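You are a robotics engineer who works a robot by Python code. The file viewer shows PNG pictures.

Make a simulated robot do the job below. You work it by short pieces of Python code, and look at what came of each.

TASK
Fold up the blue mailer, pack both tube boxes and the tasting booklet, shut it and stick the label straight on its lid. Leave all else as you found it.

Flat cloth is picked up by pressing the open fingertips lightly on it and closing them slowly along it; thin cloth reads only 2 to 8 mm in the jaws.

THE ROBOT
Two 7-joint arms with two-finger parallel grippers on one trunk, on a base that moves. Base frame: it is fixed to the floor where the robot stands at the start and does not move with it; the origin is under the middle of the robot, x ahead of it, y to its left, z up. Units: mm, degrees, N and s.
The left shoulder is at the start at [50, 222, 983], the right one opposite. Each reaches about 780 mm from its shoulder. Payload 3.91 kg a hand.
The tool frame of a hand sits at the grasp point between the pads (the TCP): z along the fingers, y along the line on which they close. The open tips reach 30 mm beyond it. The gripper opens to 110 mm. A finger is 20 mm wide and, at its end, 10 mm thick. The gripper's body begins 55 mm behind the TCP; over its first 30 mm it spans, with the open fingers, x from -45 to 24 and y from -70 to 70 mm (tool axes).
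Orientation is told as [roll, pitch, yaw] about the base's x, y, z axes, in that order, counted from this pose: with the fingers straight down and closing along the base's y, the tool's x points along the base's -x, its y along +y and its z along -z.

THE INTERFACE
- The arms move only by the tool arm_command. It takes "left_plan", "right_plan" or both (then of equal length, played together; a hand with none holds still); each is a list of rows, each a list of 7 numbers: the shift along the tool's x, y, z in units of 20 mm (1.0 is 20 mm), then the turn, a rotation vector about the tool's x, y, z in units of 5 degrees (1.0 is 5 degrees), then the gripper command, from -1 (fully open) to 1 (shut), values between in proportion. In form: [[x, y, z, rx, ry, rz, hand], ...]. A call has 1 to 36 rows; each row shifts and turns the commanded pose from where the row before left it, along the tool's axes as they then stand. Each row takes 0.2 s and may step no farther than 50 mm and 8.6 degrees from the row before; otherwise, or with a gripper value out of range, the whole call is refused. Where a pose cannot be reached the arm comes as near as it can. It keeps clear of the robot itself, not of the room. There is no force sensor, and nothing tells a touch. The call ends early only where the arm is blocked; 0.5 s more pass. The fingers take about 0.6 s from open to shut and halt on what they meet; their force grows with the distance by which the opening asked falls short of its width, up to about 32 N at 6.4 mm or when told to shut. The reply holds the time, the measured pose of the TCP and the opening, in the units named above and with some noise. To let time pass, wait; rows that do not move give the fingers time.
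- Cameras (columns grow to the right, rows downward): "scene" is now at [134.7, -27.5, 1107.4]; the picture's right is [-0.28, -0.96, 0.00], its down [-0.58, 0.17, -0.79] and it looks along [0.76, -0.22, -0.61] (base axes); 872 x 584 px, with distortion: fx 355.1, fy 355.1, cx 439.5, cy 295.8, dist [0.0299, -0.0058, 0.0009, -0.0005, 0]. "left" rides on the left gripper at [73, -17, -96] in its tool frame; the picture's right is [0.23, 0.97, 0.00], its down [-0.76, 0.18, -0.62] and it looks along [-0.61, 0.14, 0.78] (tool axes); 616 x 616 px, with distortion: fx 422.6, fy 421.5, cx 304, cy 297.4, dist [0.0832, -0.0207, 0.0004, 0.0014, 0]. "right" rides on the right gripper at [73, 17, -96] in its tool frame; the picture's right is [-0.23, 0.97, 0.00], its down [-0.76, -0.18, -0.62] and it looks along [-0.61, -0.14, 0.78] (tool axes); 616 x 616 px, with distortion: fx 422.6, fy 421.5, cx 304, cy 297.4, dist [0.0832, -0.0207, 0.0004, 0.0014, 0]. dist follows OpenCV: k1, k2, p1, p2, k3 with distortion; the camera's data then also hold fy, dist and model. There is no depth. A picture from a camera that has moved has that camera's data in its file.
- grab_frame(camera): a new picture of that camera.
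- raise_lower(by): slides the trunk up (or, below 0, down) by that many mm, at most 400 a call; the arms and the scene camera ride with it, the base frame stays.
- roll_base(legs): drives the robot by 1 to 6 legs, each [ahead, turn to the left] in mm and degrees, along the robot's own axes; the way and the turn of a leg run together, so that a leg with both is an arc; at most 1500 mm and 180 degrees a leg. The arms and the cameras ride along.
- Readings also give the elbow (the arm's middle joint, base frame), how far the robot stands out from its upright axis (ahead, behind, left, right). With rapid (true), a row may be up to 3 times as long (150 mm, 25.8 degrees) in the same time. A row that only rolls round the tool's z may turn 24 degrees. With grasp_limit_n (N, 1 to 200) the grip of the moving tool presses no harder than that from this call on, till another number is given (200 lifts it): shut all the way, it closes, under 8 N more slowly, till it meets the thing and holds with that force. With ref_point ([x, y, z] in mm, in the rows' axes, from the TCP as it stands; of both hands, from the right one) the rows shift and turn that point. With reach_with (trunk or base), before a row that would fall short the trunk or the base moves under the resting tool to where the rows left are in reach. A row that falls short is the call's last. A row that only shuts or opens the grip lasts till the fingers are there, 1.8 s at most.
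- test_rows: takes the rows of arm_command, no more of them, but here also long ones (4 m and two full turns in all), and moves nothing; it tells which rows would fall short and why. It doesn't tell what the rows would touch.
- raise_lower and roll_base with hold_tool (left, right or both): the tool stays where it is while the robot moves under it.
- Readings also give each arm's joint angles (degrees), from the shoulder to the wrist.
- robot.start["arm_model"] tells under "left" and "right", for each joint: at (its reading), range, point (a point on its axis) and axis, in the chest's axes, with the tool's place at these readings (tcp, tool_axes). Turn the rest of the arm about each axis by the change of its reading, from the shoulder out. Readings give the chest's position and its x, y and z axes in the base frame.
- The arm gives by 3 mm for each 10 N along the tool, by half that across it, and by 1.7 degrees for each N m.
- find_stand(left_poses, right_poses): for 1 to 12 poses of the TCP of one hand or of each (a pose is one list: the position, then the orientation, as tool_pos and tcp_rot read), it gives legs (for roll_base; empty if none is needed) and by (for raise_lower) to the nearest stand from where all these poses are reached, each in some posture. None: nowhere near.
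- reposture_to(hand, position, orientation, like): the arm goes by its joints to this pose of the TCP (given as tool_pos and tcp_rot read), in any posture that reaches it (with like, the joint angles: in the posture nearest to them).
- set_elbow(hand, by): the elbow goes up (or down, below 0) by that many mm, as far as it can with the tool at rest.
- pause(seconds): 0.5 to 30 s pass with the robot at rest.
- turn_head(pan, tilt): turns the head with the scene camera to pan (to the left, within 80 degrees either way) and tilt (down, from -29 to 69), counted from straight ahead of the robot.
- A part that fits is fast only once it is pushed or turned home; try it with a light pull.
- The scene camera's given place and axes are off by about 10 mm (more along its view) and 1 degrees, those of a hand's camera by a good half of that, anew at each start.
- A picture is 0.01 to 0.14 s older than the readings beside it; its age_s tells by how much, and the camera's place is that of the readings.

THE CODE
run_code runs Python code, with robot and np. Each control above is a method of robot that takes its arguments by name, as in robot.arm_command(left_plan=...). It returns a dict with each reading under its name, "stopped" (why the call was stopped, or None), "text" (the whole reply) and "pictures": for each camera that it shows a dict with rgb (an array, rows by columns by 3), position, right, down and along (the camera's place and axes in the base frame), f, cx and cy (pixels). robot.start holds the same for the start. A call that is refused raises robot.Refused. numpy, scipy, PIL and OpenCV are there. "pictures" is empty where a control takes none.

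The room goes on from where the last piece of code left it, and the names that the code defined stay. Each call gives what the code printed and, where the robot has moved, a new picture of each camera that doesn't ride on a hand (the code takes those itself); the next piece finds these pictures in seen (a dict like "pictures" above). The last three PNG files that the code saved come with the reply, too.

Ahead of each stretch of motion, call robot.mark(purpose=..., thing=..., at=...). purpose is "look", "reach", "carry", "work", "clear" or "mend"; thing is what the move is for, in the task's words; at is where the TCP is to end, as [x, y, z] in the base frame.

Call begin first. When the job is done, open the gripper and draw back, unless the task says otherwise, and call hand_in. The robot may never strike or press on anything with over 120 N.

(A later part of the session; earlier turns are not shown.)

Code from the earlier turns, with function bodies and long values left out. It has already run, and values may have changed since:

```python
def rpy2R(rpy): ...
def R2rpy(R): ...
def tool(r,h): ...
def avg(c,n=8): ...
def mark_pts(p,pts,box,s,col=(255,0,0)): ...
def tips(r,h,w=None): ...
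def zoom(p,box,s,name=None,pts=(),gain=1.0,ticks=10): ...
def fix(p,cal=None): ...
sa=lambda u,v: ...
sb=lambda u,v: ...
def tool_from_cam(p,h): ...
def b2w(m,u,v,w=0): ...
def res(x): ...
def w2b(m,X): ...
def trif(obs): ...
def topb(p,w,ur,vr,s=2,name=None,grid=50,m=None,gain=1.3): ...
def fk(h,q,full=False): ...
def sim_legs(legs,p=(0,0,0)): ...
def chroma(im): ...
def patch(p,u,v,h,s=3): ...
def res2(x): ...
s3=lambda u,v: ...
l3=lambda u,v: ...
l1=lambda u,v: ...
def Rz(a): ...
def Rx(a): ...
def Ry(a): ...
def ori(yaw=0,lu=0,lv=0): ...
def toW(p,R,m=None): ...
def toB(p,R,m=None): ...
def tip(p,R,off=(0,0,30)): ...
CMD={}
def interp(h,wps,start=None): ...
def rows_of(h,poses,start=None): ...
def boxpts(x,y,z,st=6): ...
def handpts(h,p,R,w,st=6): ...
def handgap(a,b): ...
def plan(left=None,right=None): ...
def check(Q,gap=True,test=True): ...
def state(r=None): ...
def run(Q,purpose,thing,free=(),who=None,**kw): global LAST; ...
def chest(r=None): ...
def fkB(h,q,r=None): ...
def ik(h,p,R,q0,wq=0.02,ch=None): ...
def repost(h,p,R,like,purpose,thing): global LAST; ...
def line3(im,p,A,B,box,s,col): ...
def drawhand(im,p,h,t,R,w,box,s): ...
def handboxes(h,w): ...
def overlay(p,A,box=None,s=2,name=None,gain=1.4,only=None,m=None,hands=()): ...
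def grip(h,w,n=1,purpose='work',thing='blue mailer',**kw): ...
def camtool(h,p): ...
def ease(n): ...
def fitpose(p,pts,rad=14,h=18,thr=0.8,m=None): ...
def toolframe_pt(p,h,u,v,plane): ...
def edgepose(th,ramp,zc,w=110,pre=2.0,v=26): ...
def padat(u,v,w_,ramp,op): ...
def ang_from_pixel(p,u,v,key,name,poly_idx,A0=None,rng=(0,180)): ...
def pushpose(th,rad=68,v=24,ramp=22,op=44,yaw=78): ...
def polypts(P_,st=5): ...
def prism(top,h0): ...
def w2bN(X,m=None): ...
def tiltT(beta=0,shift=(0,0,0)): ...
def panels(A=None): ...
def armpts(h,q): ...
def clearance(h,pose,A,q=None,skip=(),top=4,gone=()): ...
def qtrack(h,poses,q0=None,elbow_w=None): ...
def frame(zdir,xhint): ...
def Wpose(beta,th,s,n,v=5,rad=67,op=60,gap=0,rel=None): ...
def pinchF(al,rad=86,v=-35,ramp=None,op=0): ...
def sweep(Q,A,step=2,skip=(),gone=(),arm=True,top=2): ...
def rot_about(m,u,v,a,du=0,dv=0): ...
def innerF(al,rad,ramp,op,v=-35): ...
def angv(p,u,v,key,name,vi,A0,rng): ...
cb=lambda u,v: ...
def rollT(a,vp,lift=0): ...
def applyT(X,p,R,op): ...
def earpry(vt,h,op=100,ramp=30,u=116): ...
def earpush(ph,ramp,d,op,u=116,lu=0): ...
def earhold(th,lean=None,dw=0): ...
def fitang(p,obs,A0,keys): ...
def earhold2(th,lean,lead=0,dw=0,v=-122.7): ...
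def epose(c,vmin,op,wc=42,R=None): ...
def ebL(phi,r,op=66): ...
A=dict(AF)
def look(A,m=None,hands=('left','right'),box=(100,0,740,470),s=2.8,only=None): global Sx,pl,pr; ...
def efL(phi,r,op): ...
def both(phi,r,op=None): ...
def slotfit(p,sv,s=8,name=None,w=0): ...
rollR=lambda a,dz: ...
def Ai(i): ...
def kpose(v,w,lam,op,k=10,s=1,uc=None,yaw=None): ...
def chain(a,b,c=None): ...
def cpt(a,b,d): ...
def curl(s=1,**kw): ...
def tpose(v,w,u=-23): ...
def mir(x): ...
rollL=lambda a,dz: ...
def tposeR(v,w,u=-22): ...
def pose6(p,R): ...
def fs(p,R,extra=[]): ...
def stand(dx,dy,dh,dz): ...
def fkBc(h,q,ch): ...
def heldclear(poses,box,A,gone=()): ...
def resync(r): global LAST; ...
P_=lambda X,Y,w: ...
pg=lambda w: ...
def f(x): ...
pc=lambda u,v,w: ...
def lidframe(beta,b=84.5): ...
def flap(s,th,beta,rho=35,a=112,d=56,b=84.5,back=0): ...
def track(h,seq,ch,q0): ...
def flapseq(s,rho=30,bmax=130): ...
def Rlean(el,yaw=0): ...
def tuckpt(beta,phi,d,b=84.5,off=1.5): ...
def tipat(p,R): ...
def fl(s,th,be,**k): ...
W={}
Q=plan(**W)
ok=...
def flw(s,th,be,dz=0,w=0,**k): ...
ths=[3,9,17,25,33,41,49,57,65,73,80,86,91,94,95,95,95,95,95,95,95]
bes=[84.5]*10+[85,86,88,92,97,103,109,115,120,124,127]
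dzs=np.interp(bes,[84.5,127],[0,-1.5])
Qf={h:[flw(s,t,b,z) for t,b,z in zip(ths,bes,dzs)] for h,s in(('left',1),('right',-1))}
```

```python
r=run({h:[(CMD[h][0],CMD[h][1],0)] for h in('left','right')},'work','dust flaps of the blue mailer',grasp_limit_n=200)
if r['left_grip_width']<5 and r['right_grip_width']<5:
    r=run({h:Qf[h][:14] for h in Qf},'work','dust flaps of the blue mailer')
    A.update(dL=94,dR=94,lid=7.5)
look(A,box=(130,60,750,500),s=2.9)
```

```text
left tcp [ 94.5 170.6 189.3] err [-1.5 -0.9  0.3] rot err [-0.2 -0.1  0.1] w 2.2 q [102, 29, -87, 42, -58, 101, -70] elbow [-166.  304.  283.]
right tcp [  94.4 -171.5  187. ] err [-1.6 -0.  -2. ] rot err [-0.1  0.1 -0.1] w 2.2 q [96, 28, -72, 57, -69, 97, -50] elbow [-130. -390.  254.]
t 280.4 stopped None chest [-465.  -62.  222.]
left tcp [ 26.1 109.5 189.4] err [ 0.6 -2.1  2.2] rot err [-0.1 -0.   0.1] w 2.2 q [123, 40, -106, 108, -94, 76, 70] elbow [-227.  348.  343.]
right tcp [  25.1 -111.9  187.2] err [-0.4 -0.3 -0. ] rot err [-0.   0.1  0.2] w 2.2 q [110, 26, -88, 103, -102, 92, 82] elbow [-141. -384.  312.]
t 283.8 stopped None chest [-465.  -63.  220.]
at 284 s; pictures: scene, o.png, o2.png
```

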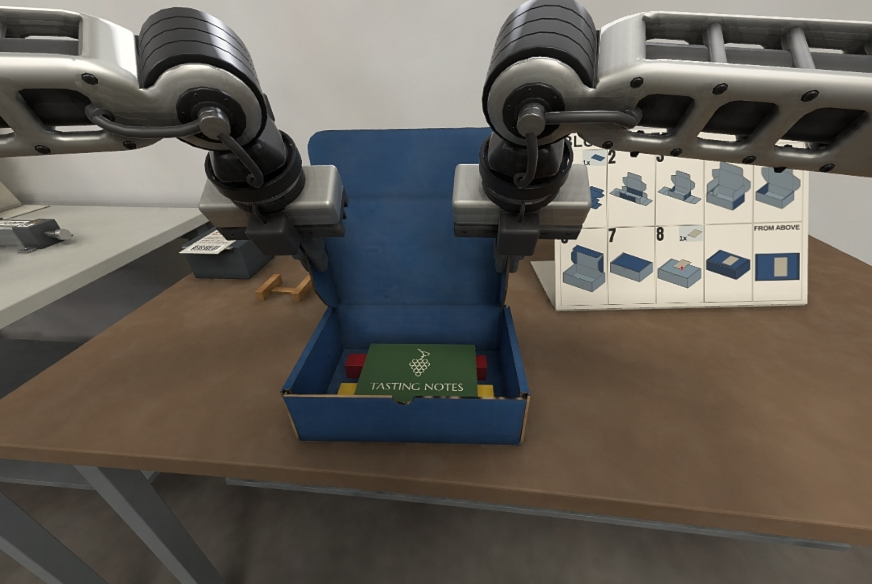

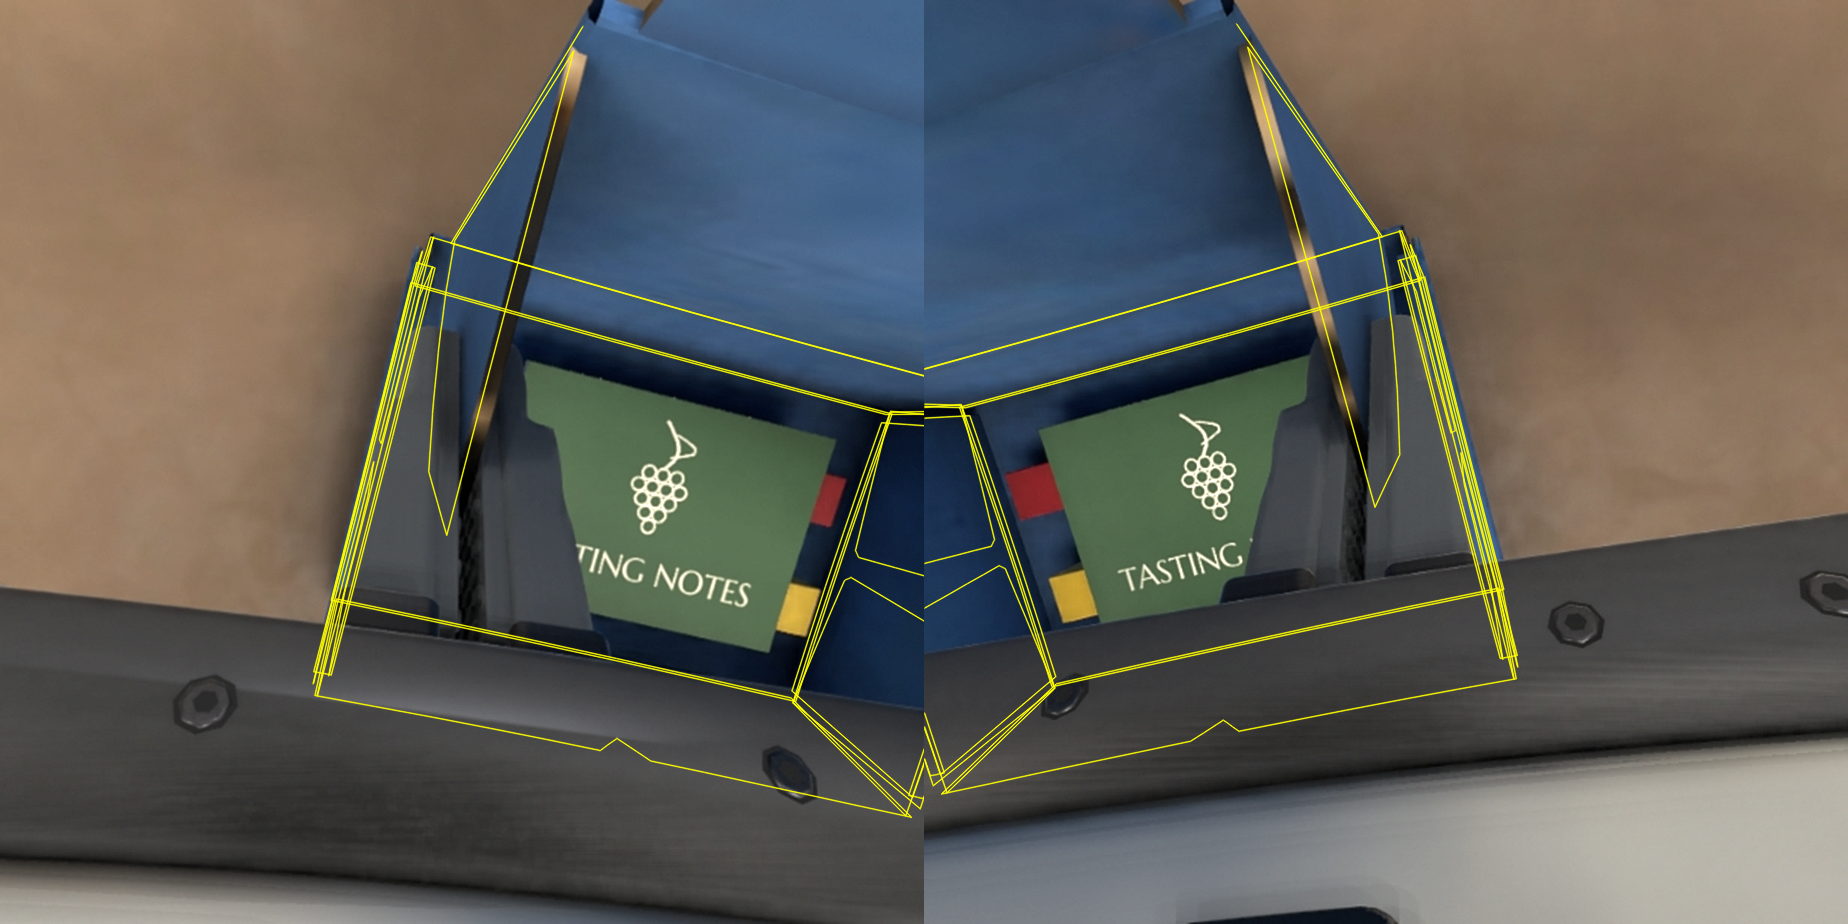

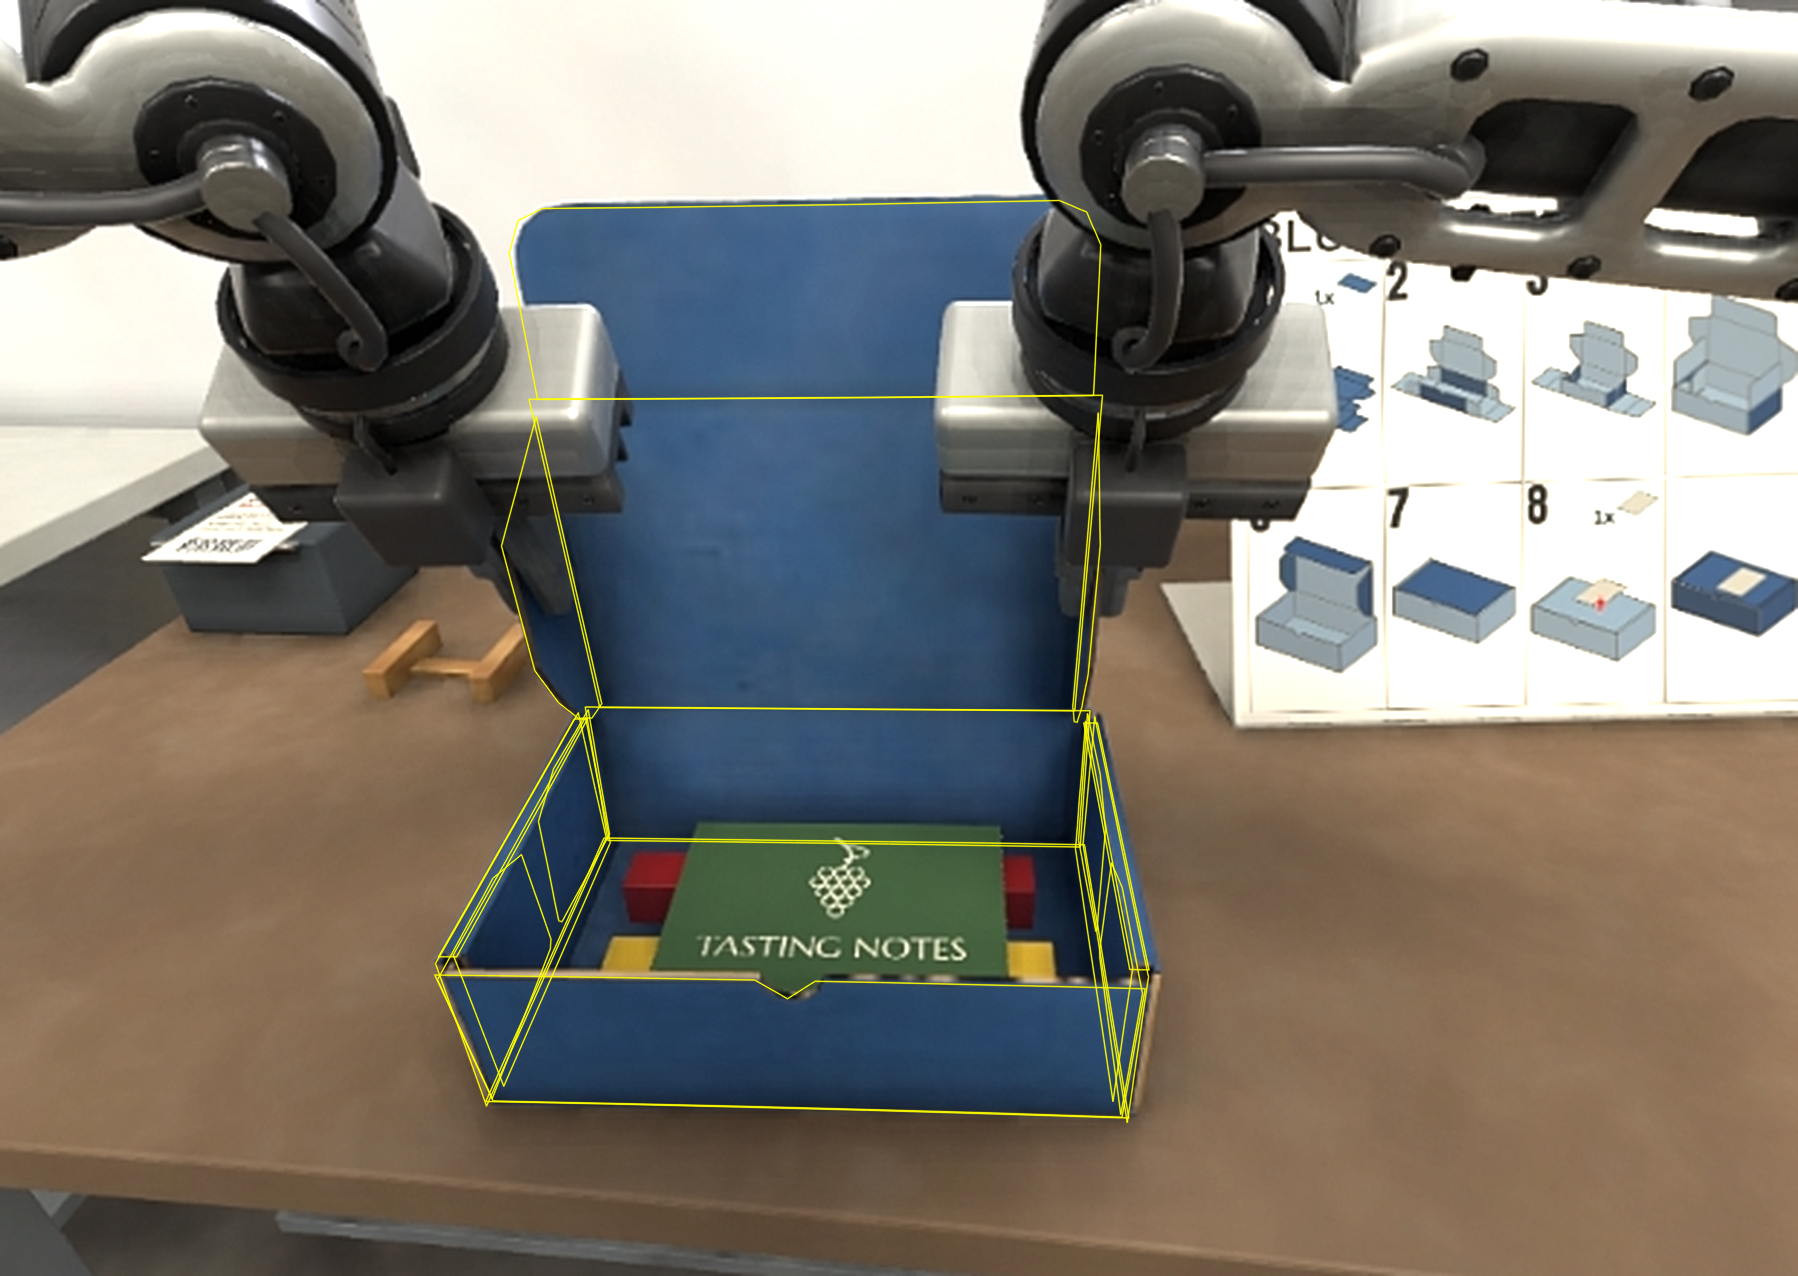

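```python
bes2=[96,102,108,114,119,123,127,130,133,136]
Qt={h:[flw(s,95,b,np.interp(b,[92,127],[-0.5,-2.0 if s>0 else -1.2])) for b in bes2] for h,s in(('left',1),('right',-1))}
check(Qt)
for h in Qt: print([(q.round().astype(int).tolist(),round(e)) for q,e in qtrack(h,Qt[h])[-4:]])
```

```text
left 10 max step 13.3 mm 6.0 deg
right 10 max step 13.2 mm 6.0 deg
hand gap ((100, 'body', 'body'), 0) end ((100, 'body', 'body'), 9)
left hand would fall short: row 10 (row 10: joint 3, 4, 5 at its end (1 is at the shoulder); short by 4.0 mm and 2.0 degrees; another posture of the arm reaches the last pose; with reach_with the robot looks for a place from which the rows are in reach)
[([112, 47, -116, 141, -156, 84, 110], 0), ([110, 47, -118, 142, -162, 86, 112], 0), ([132, 28, -145, 143, -163, 82, 140], 0), ([130, 24, -146, 143, -163, 87, 145], 6)]
[([105, 23, -106, 133, -147, 103, 118], 0), ([104, 22, -109, 133, -152, 105, 120], 0), ([103, 20, -111, 134, -156, 107, 122], 0), ([102, 19, -114, 134, -160, 110, 124], 0)]
at 284 s; pictures: scene
```

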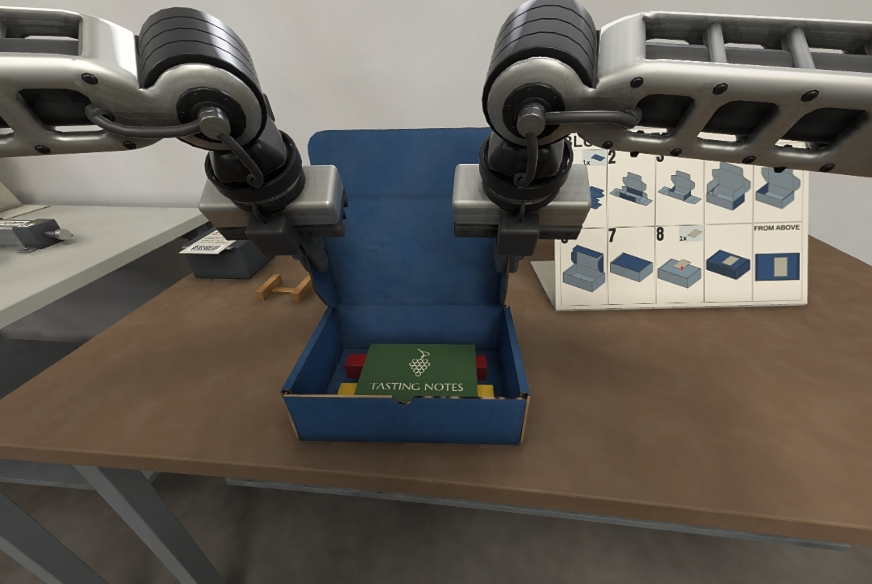

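```python
bes2=[96,102,108,114,119,123,127,129]
Qt={h:[flw(s,95,b,np.interp(b,[92,127],[-0.5,-2.0 if s>0 else -1.2])) for b in bes2] for h,s in(('left',1),('right',-1))}
r=run(Qt,'work','lid of the blue mailer')
A.update(dL=95,dR=95,lid=129-84.5)
look(A,box=(130,60,750,500),s=2.9)
```

```text
left tcp [-29.8 109.2 127.8] err [-1.2 -1.4  0.4] rot err [ 0.1 -0.7 -0.2] w 2.2 q [113, 46, -120, 142, -160, 86, 114] elbow [-229.  371.  295.]
right tcp [ -28.1 -109.5  128.1] err [ 0.5  1.1 -0.1] rot err [ 0.1 -0.6  0.2] w 2.2 q [109, 21, -112, 133, -148, 102, 124] elbow [-128. -358.  304.]
t 285.9 stopped None chest [-465.  -63.  219.]
at 286 s; pictures: scene, o.png, o2.png
```

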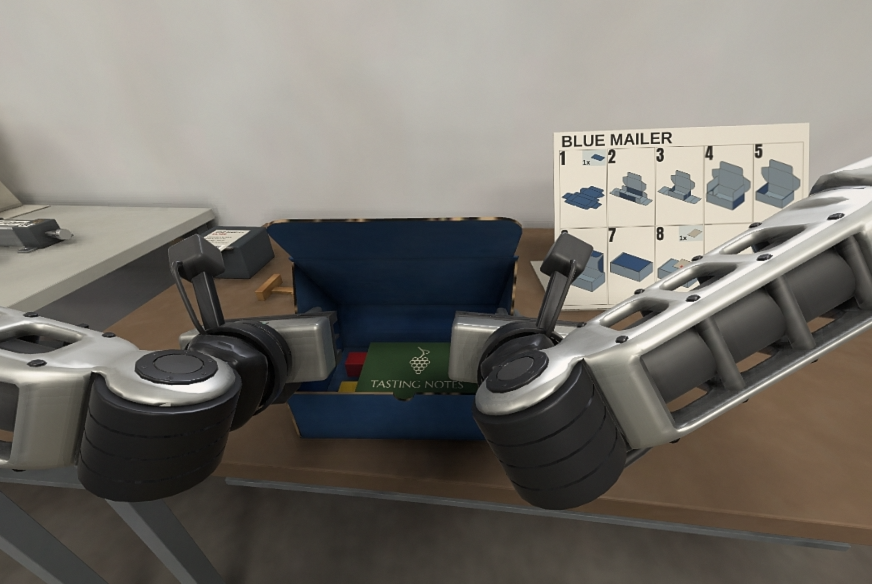

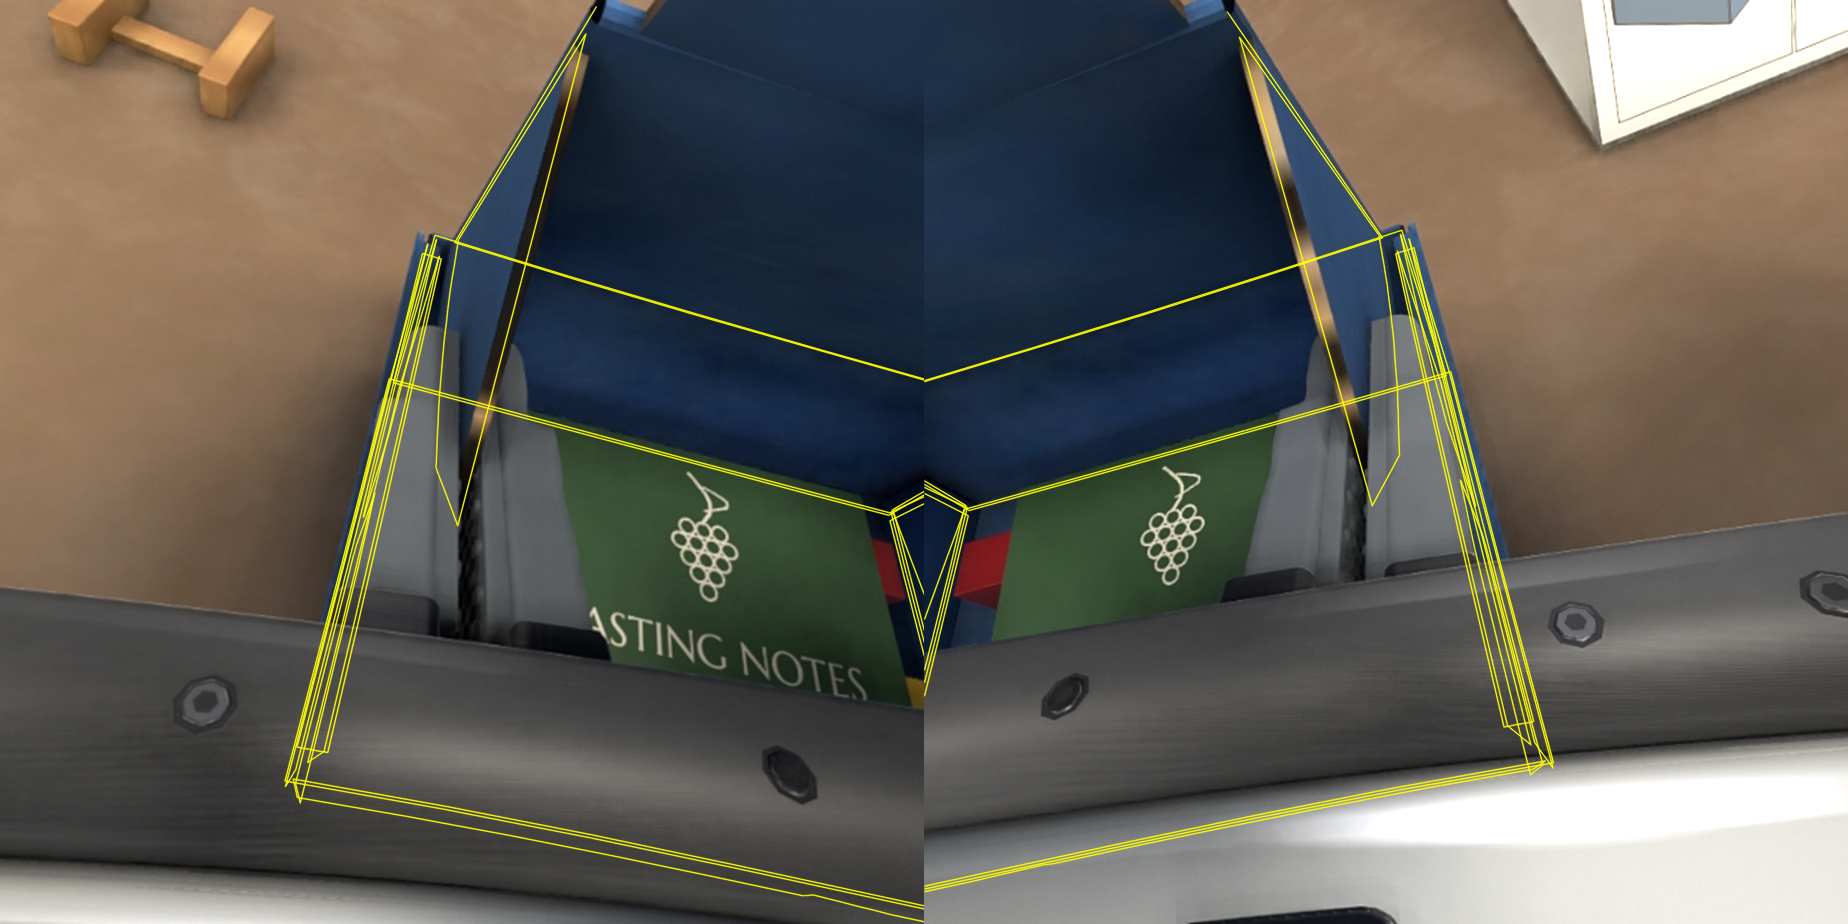

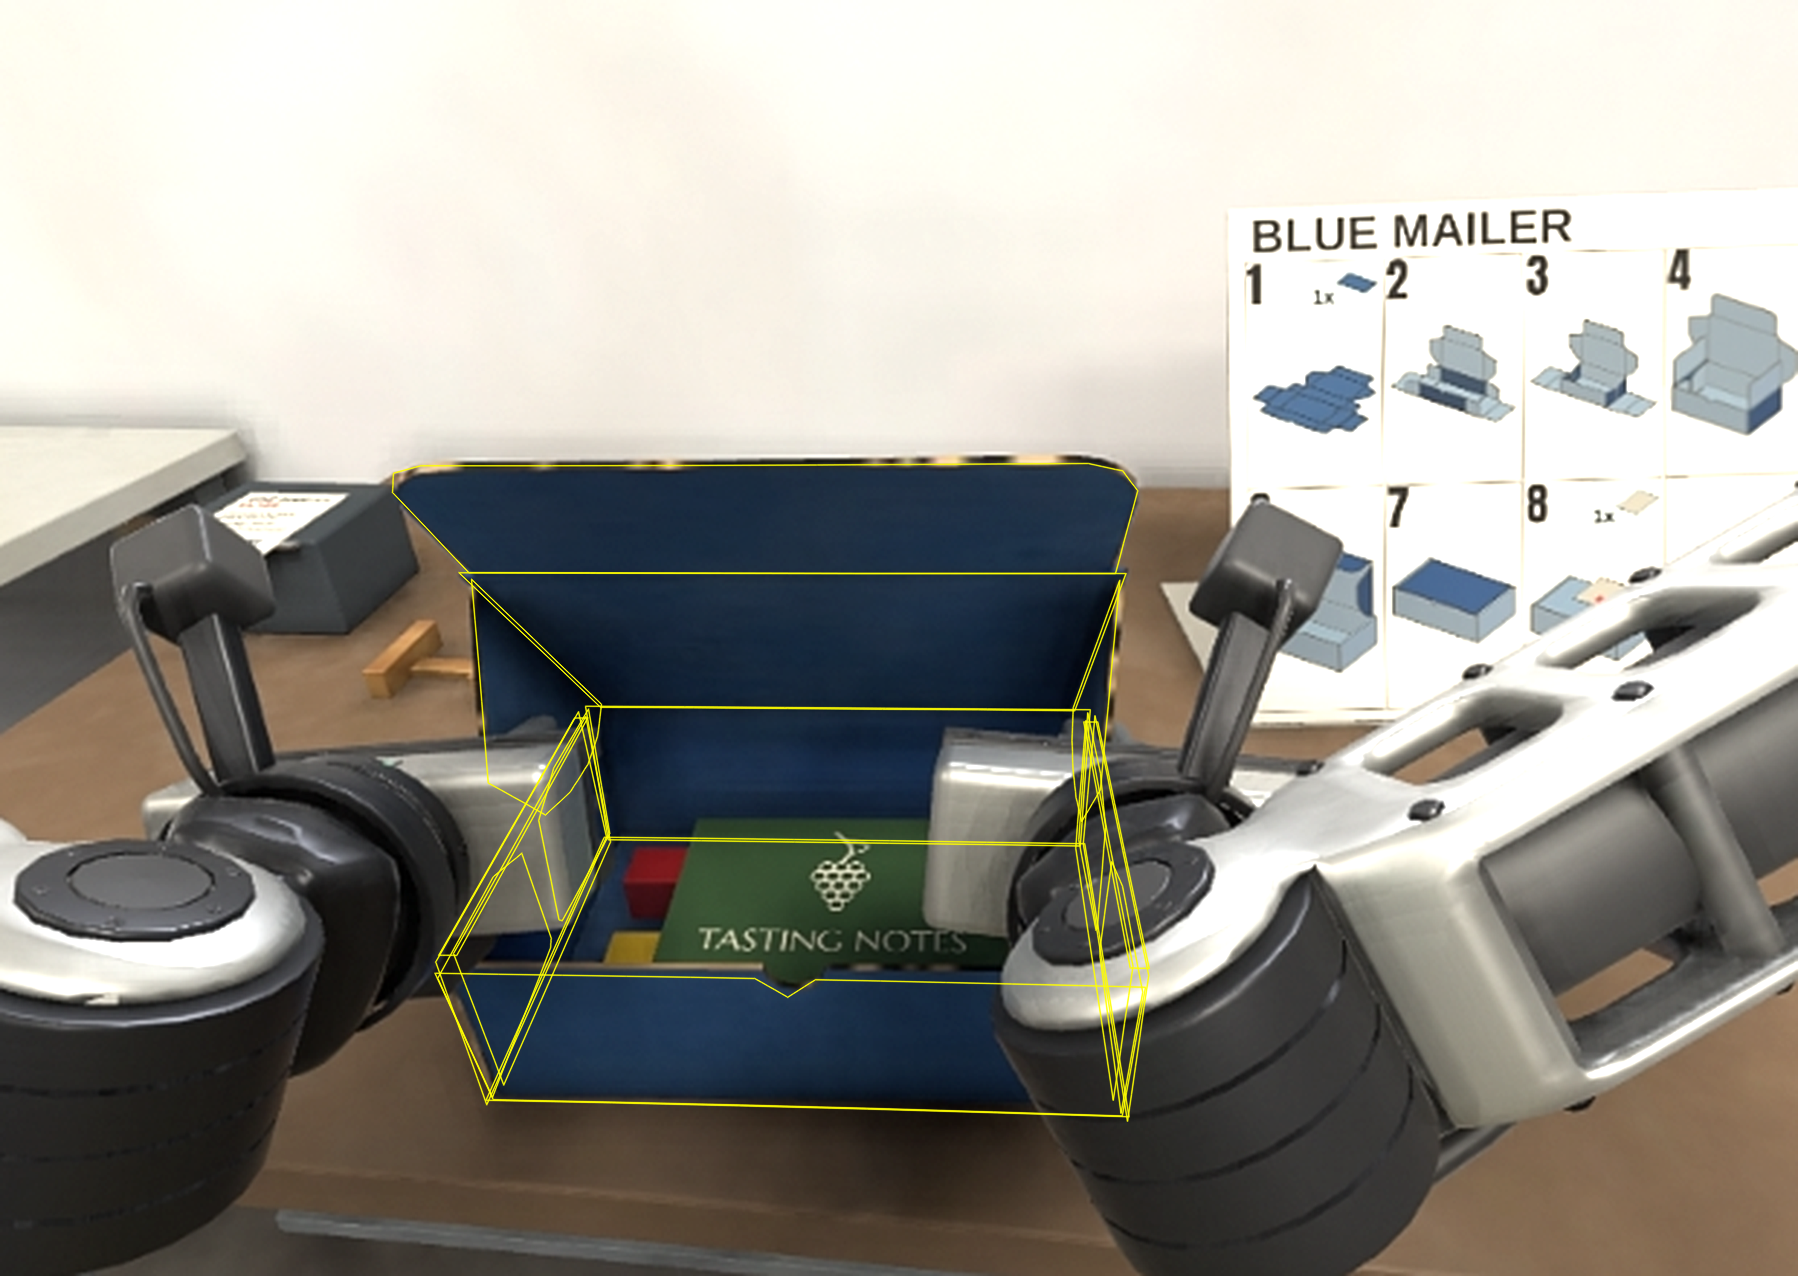

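```python
def pushpose(be,ph,el=70,v=-10,dn=59,H=None,gap=0):
    H=np.array([86.,0,77.5]) if H is None else H
    ea=np.array([np.cos(np.radians(be)),0,np.sin(np.radians(be))]); g=np.radians(be+ph)
    et=np.array([np.cos(g),0,np.sin(g)]); no=np.array([np.sin(g),0,-np.cos(g)]); R=Rlean(el); x=R[:,0]; C=H+153*ea+(1.5+gap)*no
    tip=C+dn*et+10*x if x@no>0 else C+(dn-20)*et-10*x
    return tipat(tip+[0,v,0],R)
Rl=lambda el,yw=0:Rlean(el,yw)
wp=[(2,*tipat((-3,114.5,118.5),Rl(22,-3)),30),(3,*tipat((-28,116,148),Rl(32)),32),(2,*tipat((-60,110,190),Rl(44)),36),(2,*tipat((-86,85,243),Rl(56)),40),(2,*tipat((-76,42,279),Rl(66)),44),(3,*pushpose(129,0,gap=12),44)]
w0=CMD['left'][2]; CMD['left'][2]=22
Q=plan(left=wp); check(Q); sweep(Q,A,step=1); print([(q.round().astype(int).tolist(),round(e)) for q,e in qtrack('left',Q['left'])[::2]])
CMD['left'][2]=w0
for ph in(0,20,40,50,56,62):
    Ai=dict(A,tuck=ph); print(ph,clearance('right',CMD['right'],Ai,skip=(('tip','dR'),('fin','dR')),top=2),clearance('left',(*toW(*pushpose(129,ph)),44),Ai,top=3),handgap((*toW(*pushpose(129,ph)),44),CMD['right']))
```

```text
left 14 max step 34.1 mm 6.0 deg
hand gap ((79, 'fin+1', 'cam'), 13) end ((79, 'fin+1', 'cam'), 13)
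every row is in reach
left [(7, 'fin+1', 'dL', 1), (7, 'tip+1', 'dL', 2), (10, 'tip+1', 'tuck', 12), (10, 'tip-1', 'tuck', 12), (15, 'tip-1', 'dL', 0), (16, 'fin-1', 'dL', 0), (27, 'fin+1', 'tuck', 13), (27, 'fin-1', 'tuck', 13)] q_end [129.  20. -92.  91. -72.  93.  70.]
[([115, 49, -121, 143, -160, 80, 110], 0), ([116, 53, -118, 143, -152, 75, 101], 3), ([120, 53, -108, 143, -132, 79, 95], 3), ([129, 52, -98, 138, -103, 82, 85], 0), ([135, 44, -90, 125, -80, 90, 78], 0), ([135, 32, -89, 105, -69, 96, 73], 0), ([130, 22, -91, 95, -72, 94, 71], 0)]
0 [(25, 'cam', 'tuck'), (30, 'tip+1', 'iR')] [(2, 'tip+1', 'tuck'), (3, 'tip-1', 'tuck'), (18, 'fin+1', 'tuck')] (74, 'fin+1', 'cam')
20 [(17, 'cam', 'tuck'), (30, 'tip+1', 'iR')] [(2, 'tip+1', 'tuck'), (3, 'tip-1', 'tuck'), (22, 'fin+1', 'tuck')] (56, 'tip+1', 'body')
40 [(16, 'cam', 'tuck'), (29, 'body', 'tuck')] [(2, 'tip+1', 'tuck'), (3, 'tip-1', 'tuck'), (26, 'fin+1', 'tuck')] (36, 'tip+1', 'rail')
50 [(18, 'body', 'tuck'), (18, 'cam', 'tuck')] [(2, 'tip+1', 'tuck'), (3, 'tip-1', 'tuck'), (28, 'fin+1', 'tuck')] (27, 'tip+1', 'rail')
56 [(10, 'body', 'tuck'), (10, 'rail', 'tuck')] [(2, 'tip+1', 'tuck'), (3, 'tip-1', 'tuck'), (28, 'fin+1', 'tuck')] (22, 'tip+1', 'rail')
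62 [(5, 'body', 'tuck'), (5, 'rail', 'tuck')] [(3, 'tip+1', 'tuck'), (3, 'tip-1', 'tuck'), (29, 'fin+1', 'tuck')] (19, 'tip+1', 'rail')
at 286 s; pictures: scene
```

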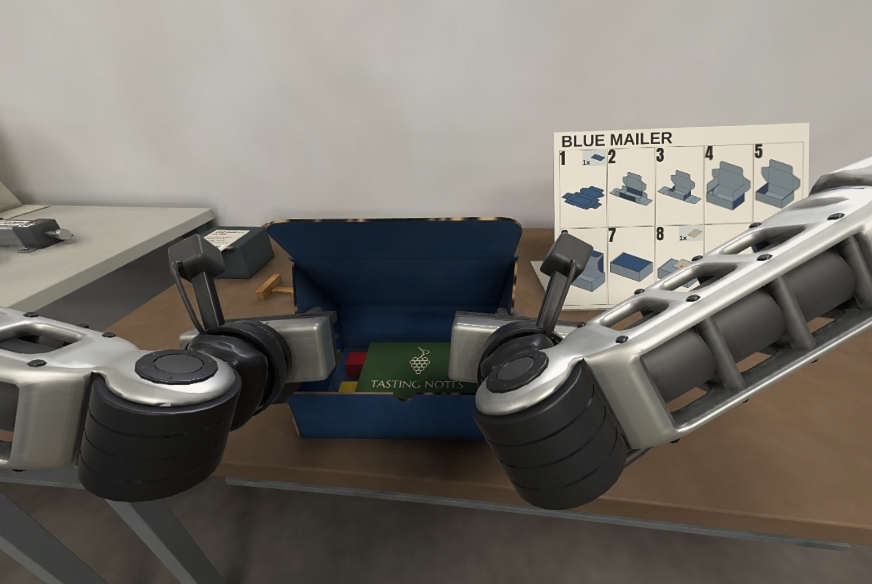

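```python
r=grip('left',26,1,'clear','left dust flap of the blue mailer')
wp=[(2,*tipat((-4,115.5,124),Rl(25,-3)),32),(2,*tipat((-22,116.5,149),Rl(33)),32),(2,*tipat((-53,112,190),Rl(44)),36),(2,*tipat((-84,88,243),Rl(56)),40),(2,*tipat((-76,46,280),Rl(66)),44),(3,*pushpose(129,0,v=0,gap=10),44)]
Q=plan(left=wp); check(Q); sweep(Q,dict(A,dL=88),step=1)
if r['left_grip_width']>20 and 'every row' in robot.test_rows(left_plan=rows_of('left',Q['left']))['text']:
    r=run(Q,'reach','tuck flap of the blue mailer')
A.update(dL=88)
look(A,box=(130,60,750,500),s=2.9)
```

```text
left tcp [-30.7 109.  125.4] err [-2.1 -1.6 -2. ] rot err [ 0.  -0.2 -0.2] w 26.1 q [113, 46, -120, 142, -160, 85, 114] elbow [-227.  370.  297.]
right tcp [ -27.7 -109.7  128.4] err [0.9 0.9 0.2] rot err [0.2 0.  0.1] w 2.2 q [109, 21, -111, 133, -147, 102, 123] elbow [-129. -360.  306.]
t 286.4 stopped None chest [-464.  -62.  219.]
left 13 max step 35.1 mm 6.0 deg
hand gap ((85, 'tip+1', 'rail'), 12) end ((85, 'tip+1', 'rail'), 12)
every row is in reach
left [(8, 'tip+1', 'tuck', 11), (8, 'tip-1', 'tuck', 11), (11, 'fin-1', 'dL', 0), (11, 'tip-1', 'dL', 0), (15, 'fin+1', 'dL', 1), (15, 'tip+1', 'dL', 2), (25, 'fin+1', 'tuck', 12), (25, 'fin-1', 'tuck', 12)] q_end [134.  21. -98.  93. -68.  89.  68.]
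left tcp [-4.010e+01 -1.000e-01  2.846e+02] err [-0.7 -0.1  3.5] rot err [-0.2  0.1  0.1] w 44.2 q [135, 21, -99, 93, -66, 88, 68] elbow [-228.  262.  417.]
right tcp [ -27.9 -109.7  128.3] err [0.7 0.9 0.1] rot err [0.2 0.  0.1] w 2.2 q [109, 21, -112, 133, -148, 102, 124] elbow [-130. -358.  306.]
t 289.5 stopped None chest [-466.  -63.  222.]
at 289 s; pictures: scene, o.png, o2.png
```

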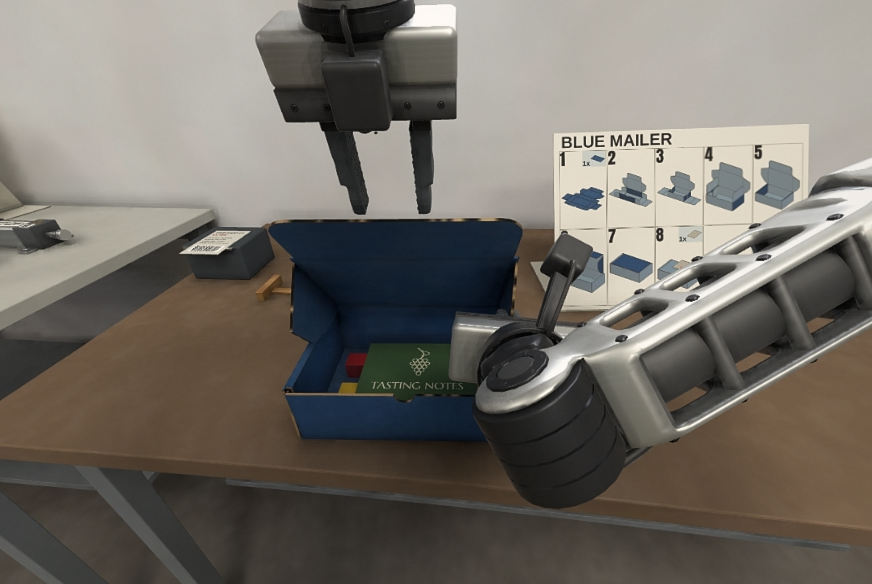

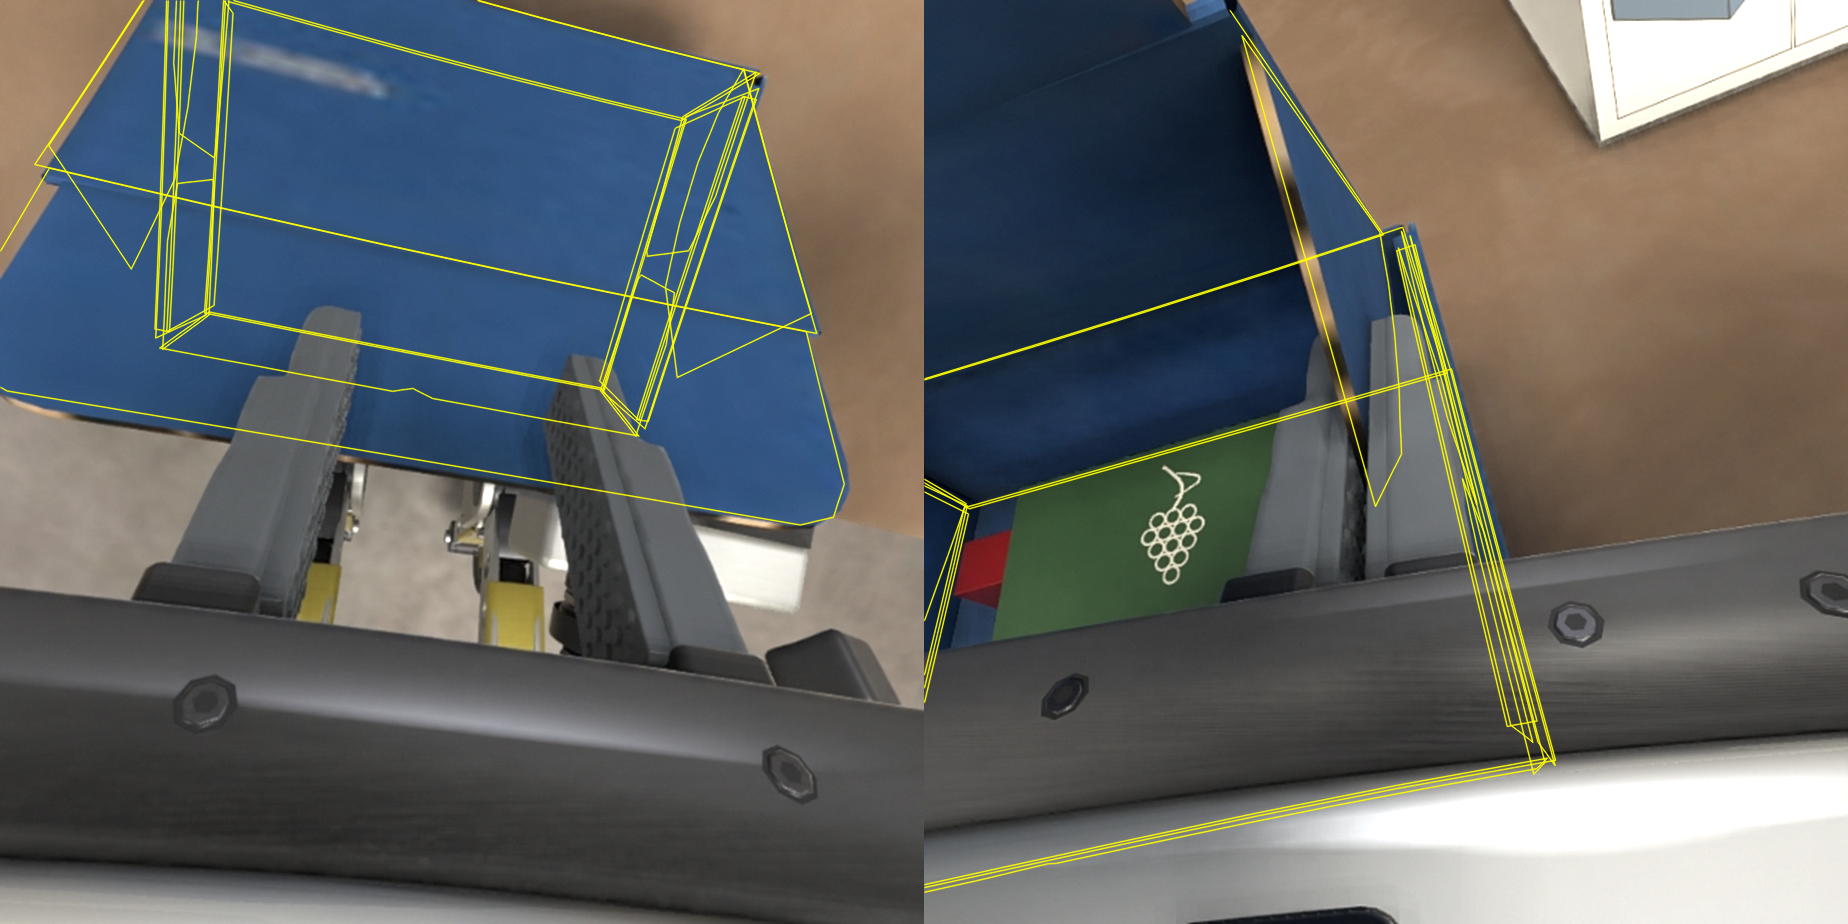

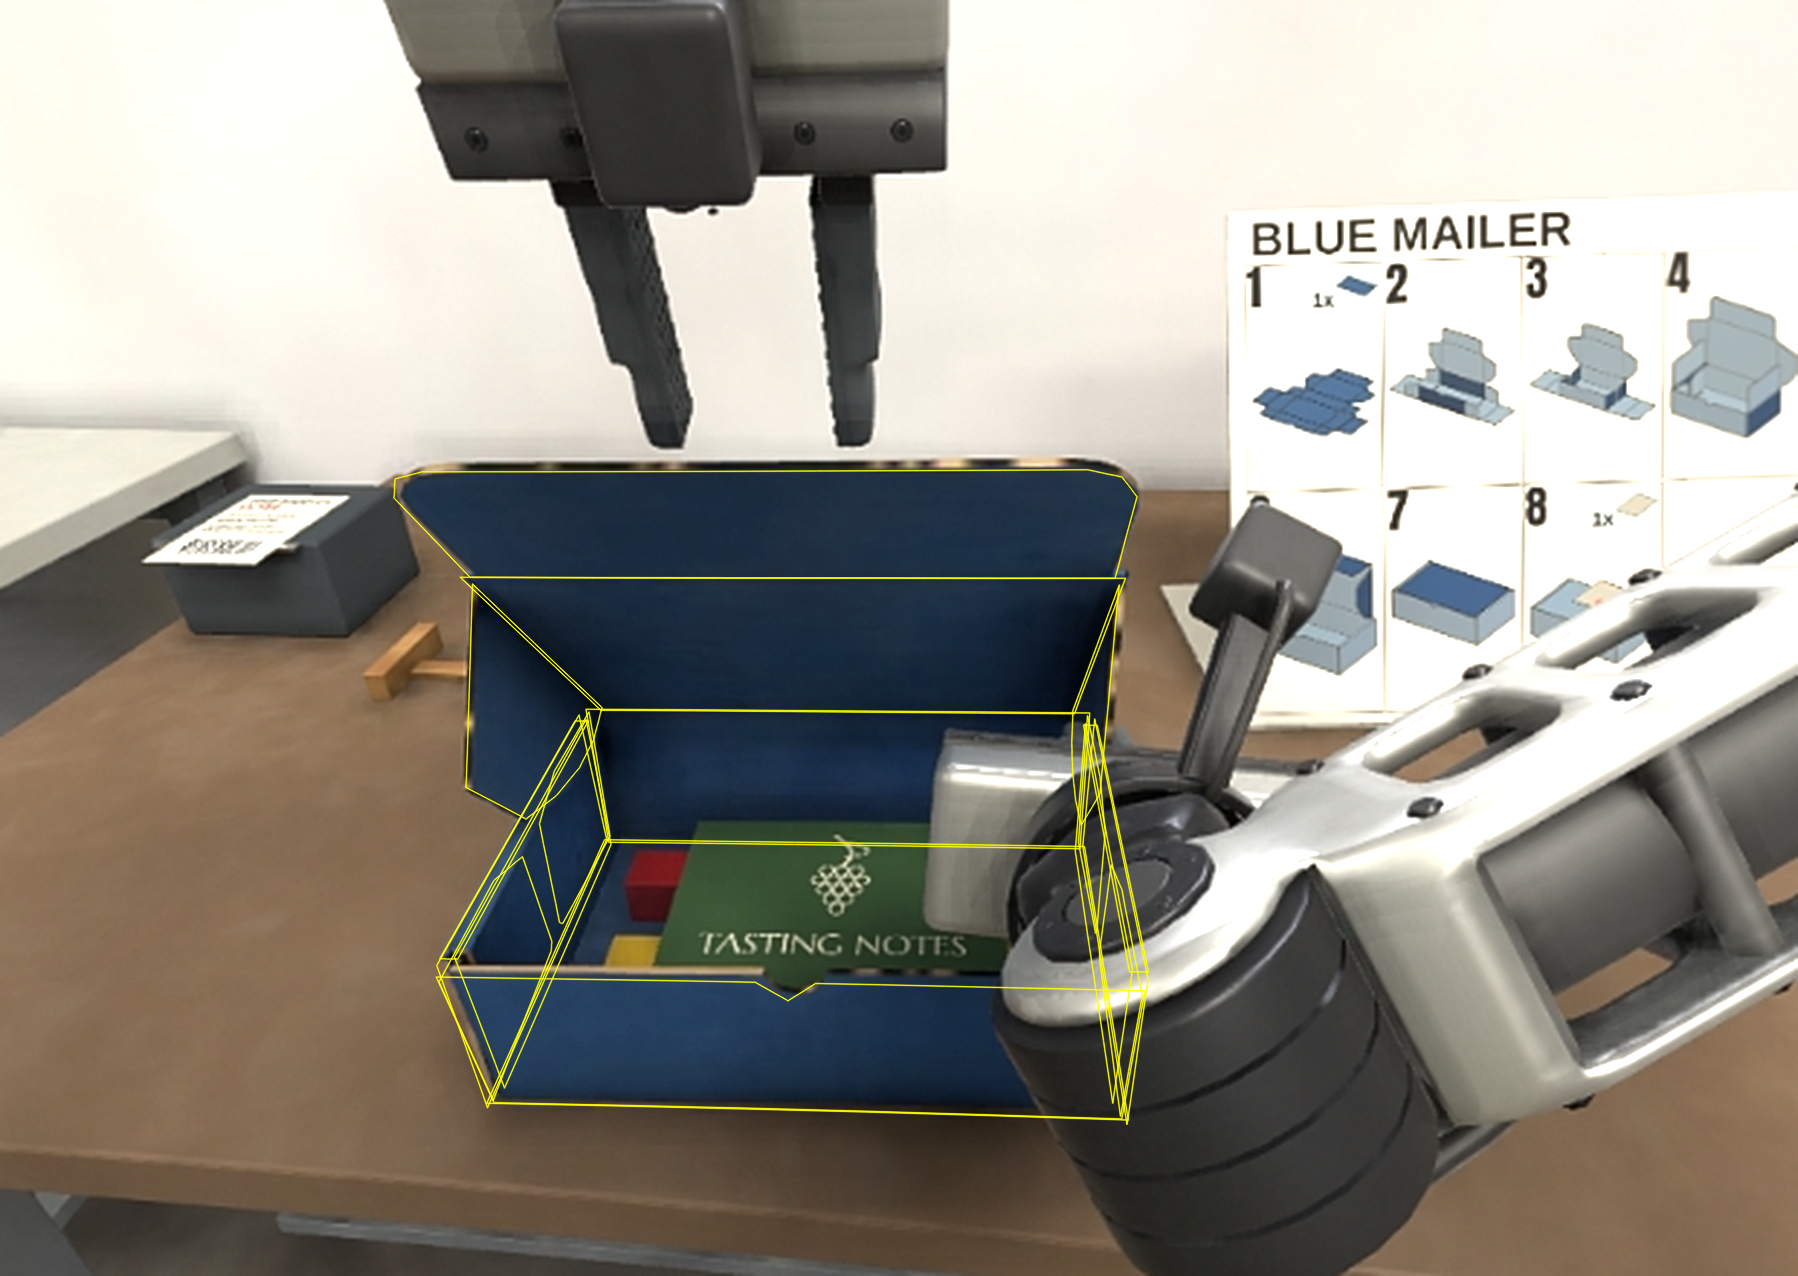

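```python
def pw(be,ph,w=44,**k):
    k.setdefault('v',0); return (*toW(*pushpose(be,ph,**k)),w)
Q={'left':[pw(129,0,gap=3)]+[pw(129,ph) for ph in(4,11,19,27,35,43,50,55)]}
check(Q)
r=run(Q,'work','tuck flap of the blue mailer')
A.update(tuck=53)
look(A,box=(200,130,680,470),s=3.7)
```

```text
left 9 max step 8.2 mm 0.0 deg
hand gap ((30, 'tip+1', 'rail'), 8) end ((30, 'tip+1', 'rail'), 8)
every row is in reach
left tcp [-71.3  -0.6 227.2] err [-1.2 -0.6  1.8] rot err [-0.2 -0.4  0.1] w 43.9 q [134, 24, -102, 108, -70, 81, 77] elbow [-228.  275.  411.]
right tcp [ -29.1 -109.6  128.5] err [-0.5  1.1  0.3] rot err [ 0.1 -0.6 -0. ] w 2.2 q [109, 21, -112, 133, -148, 102, 124] elbow [-129. -356.  309.]
t 291.7 stopped None chest [-466.  -63.  221.]
at 292 s; pictures: scene, o.png, o2.png
```

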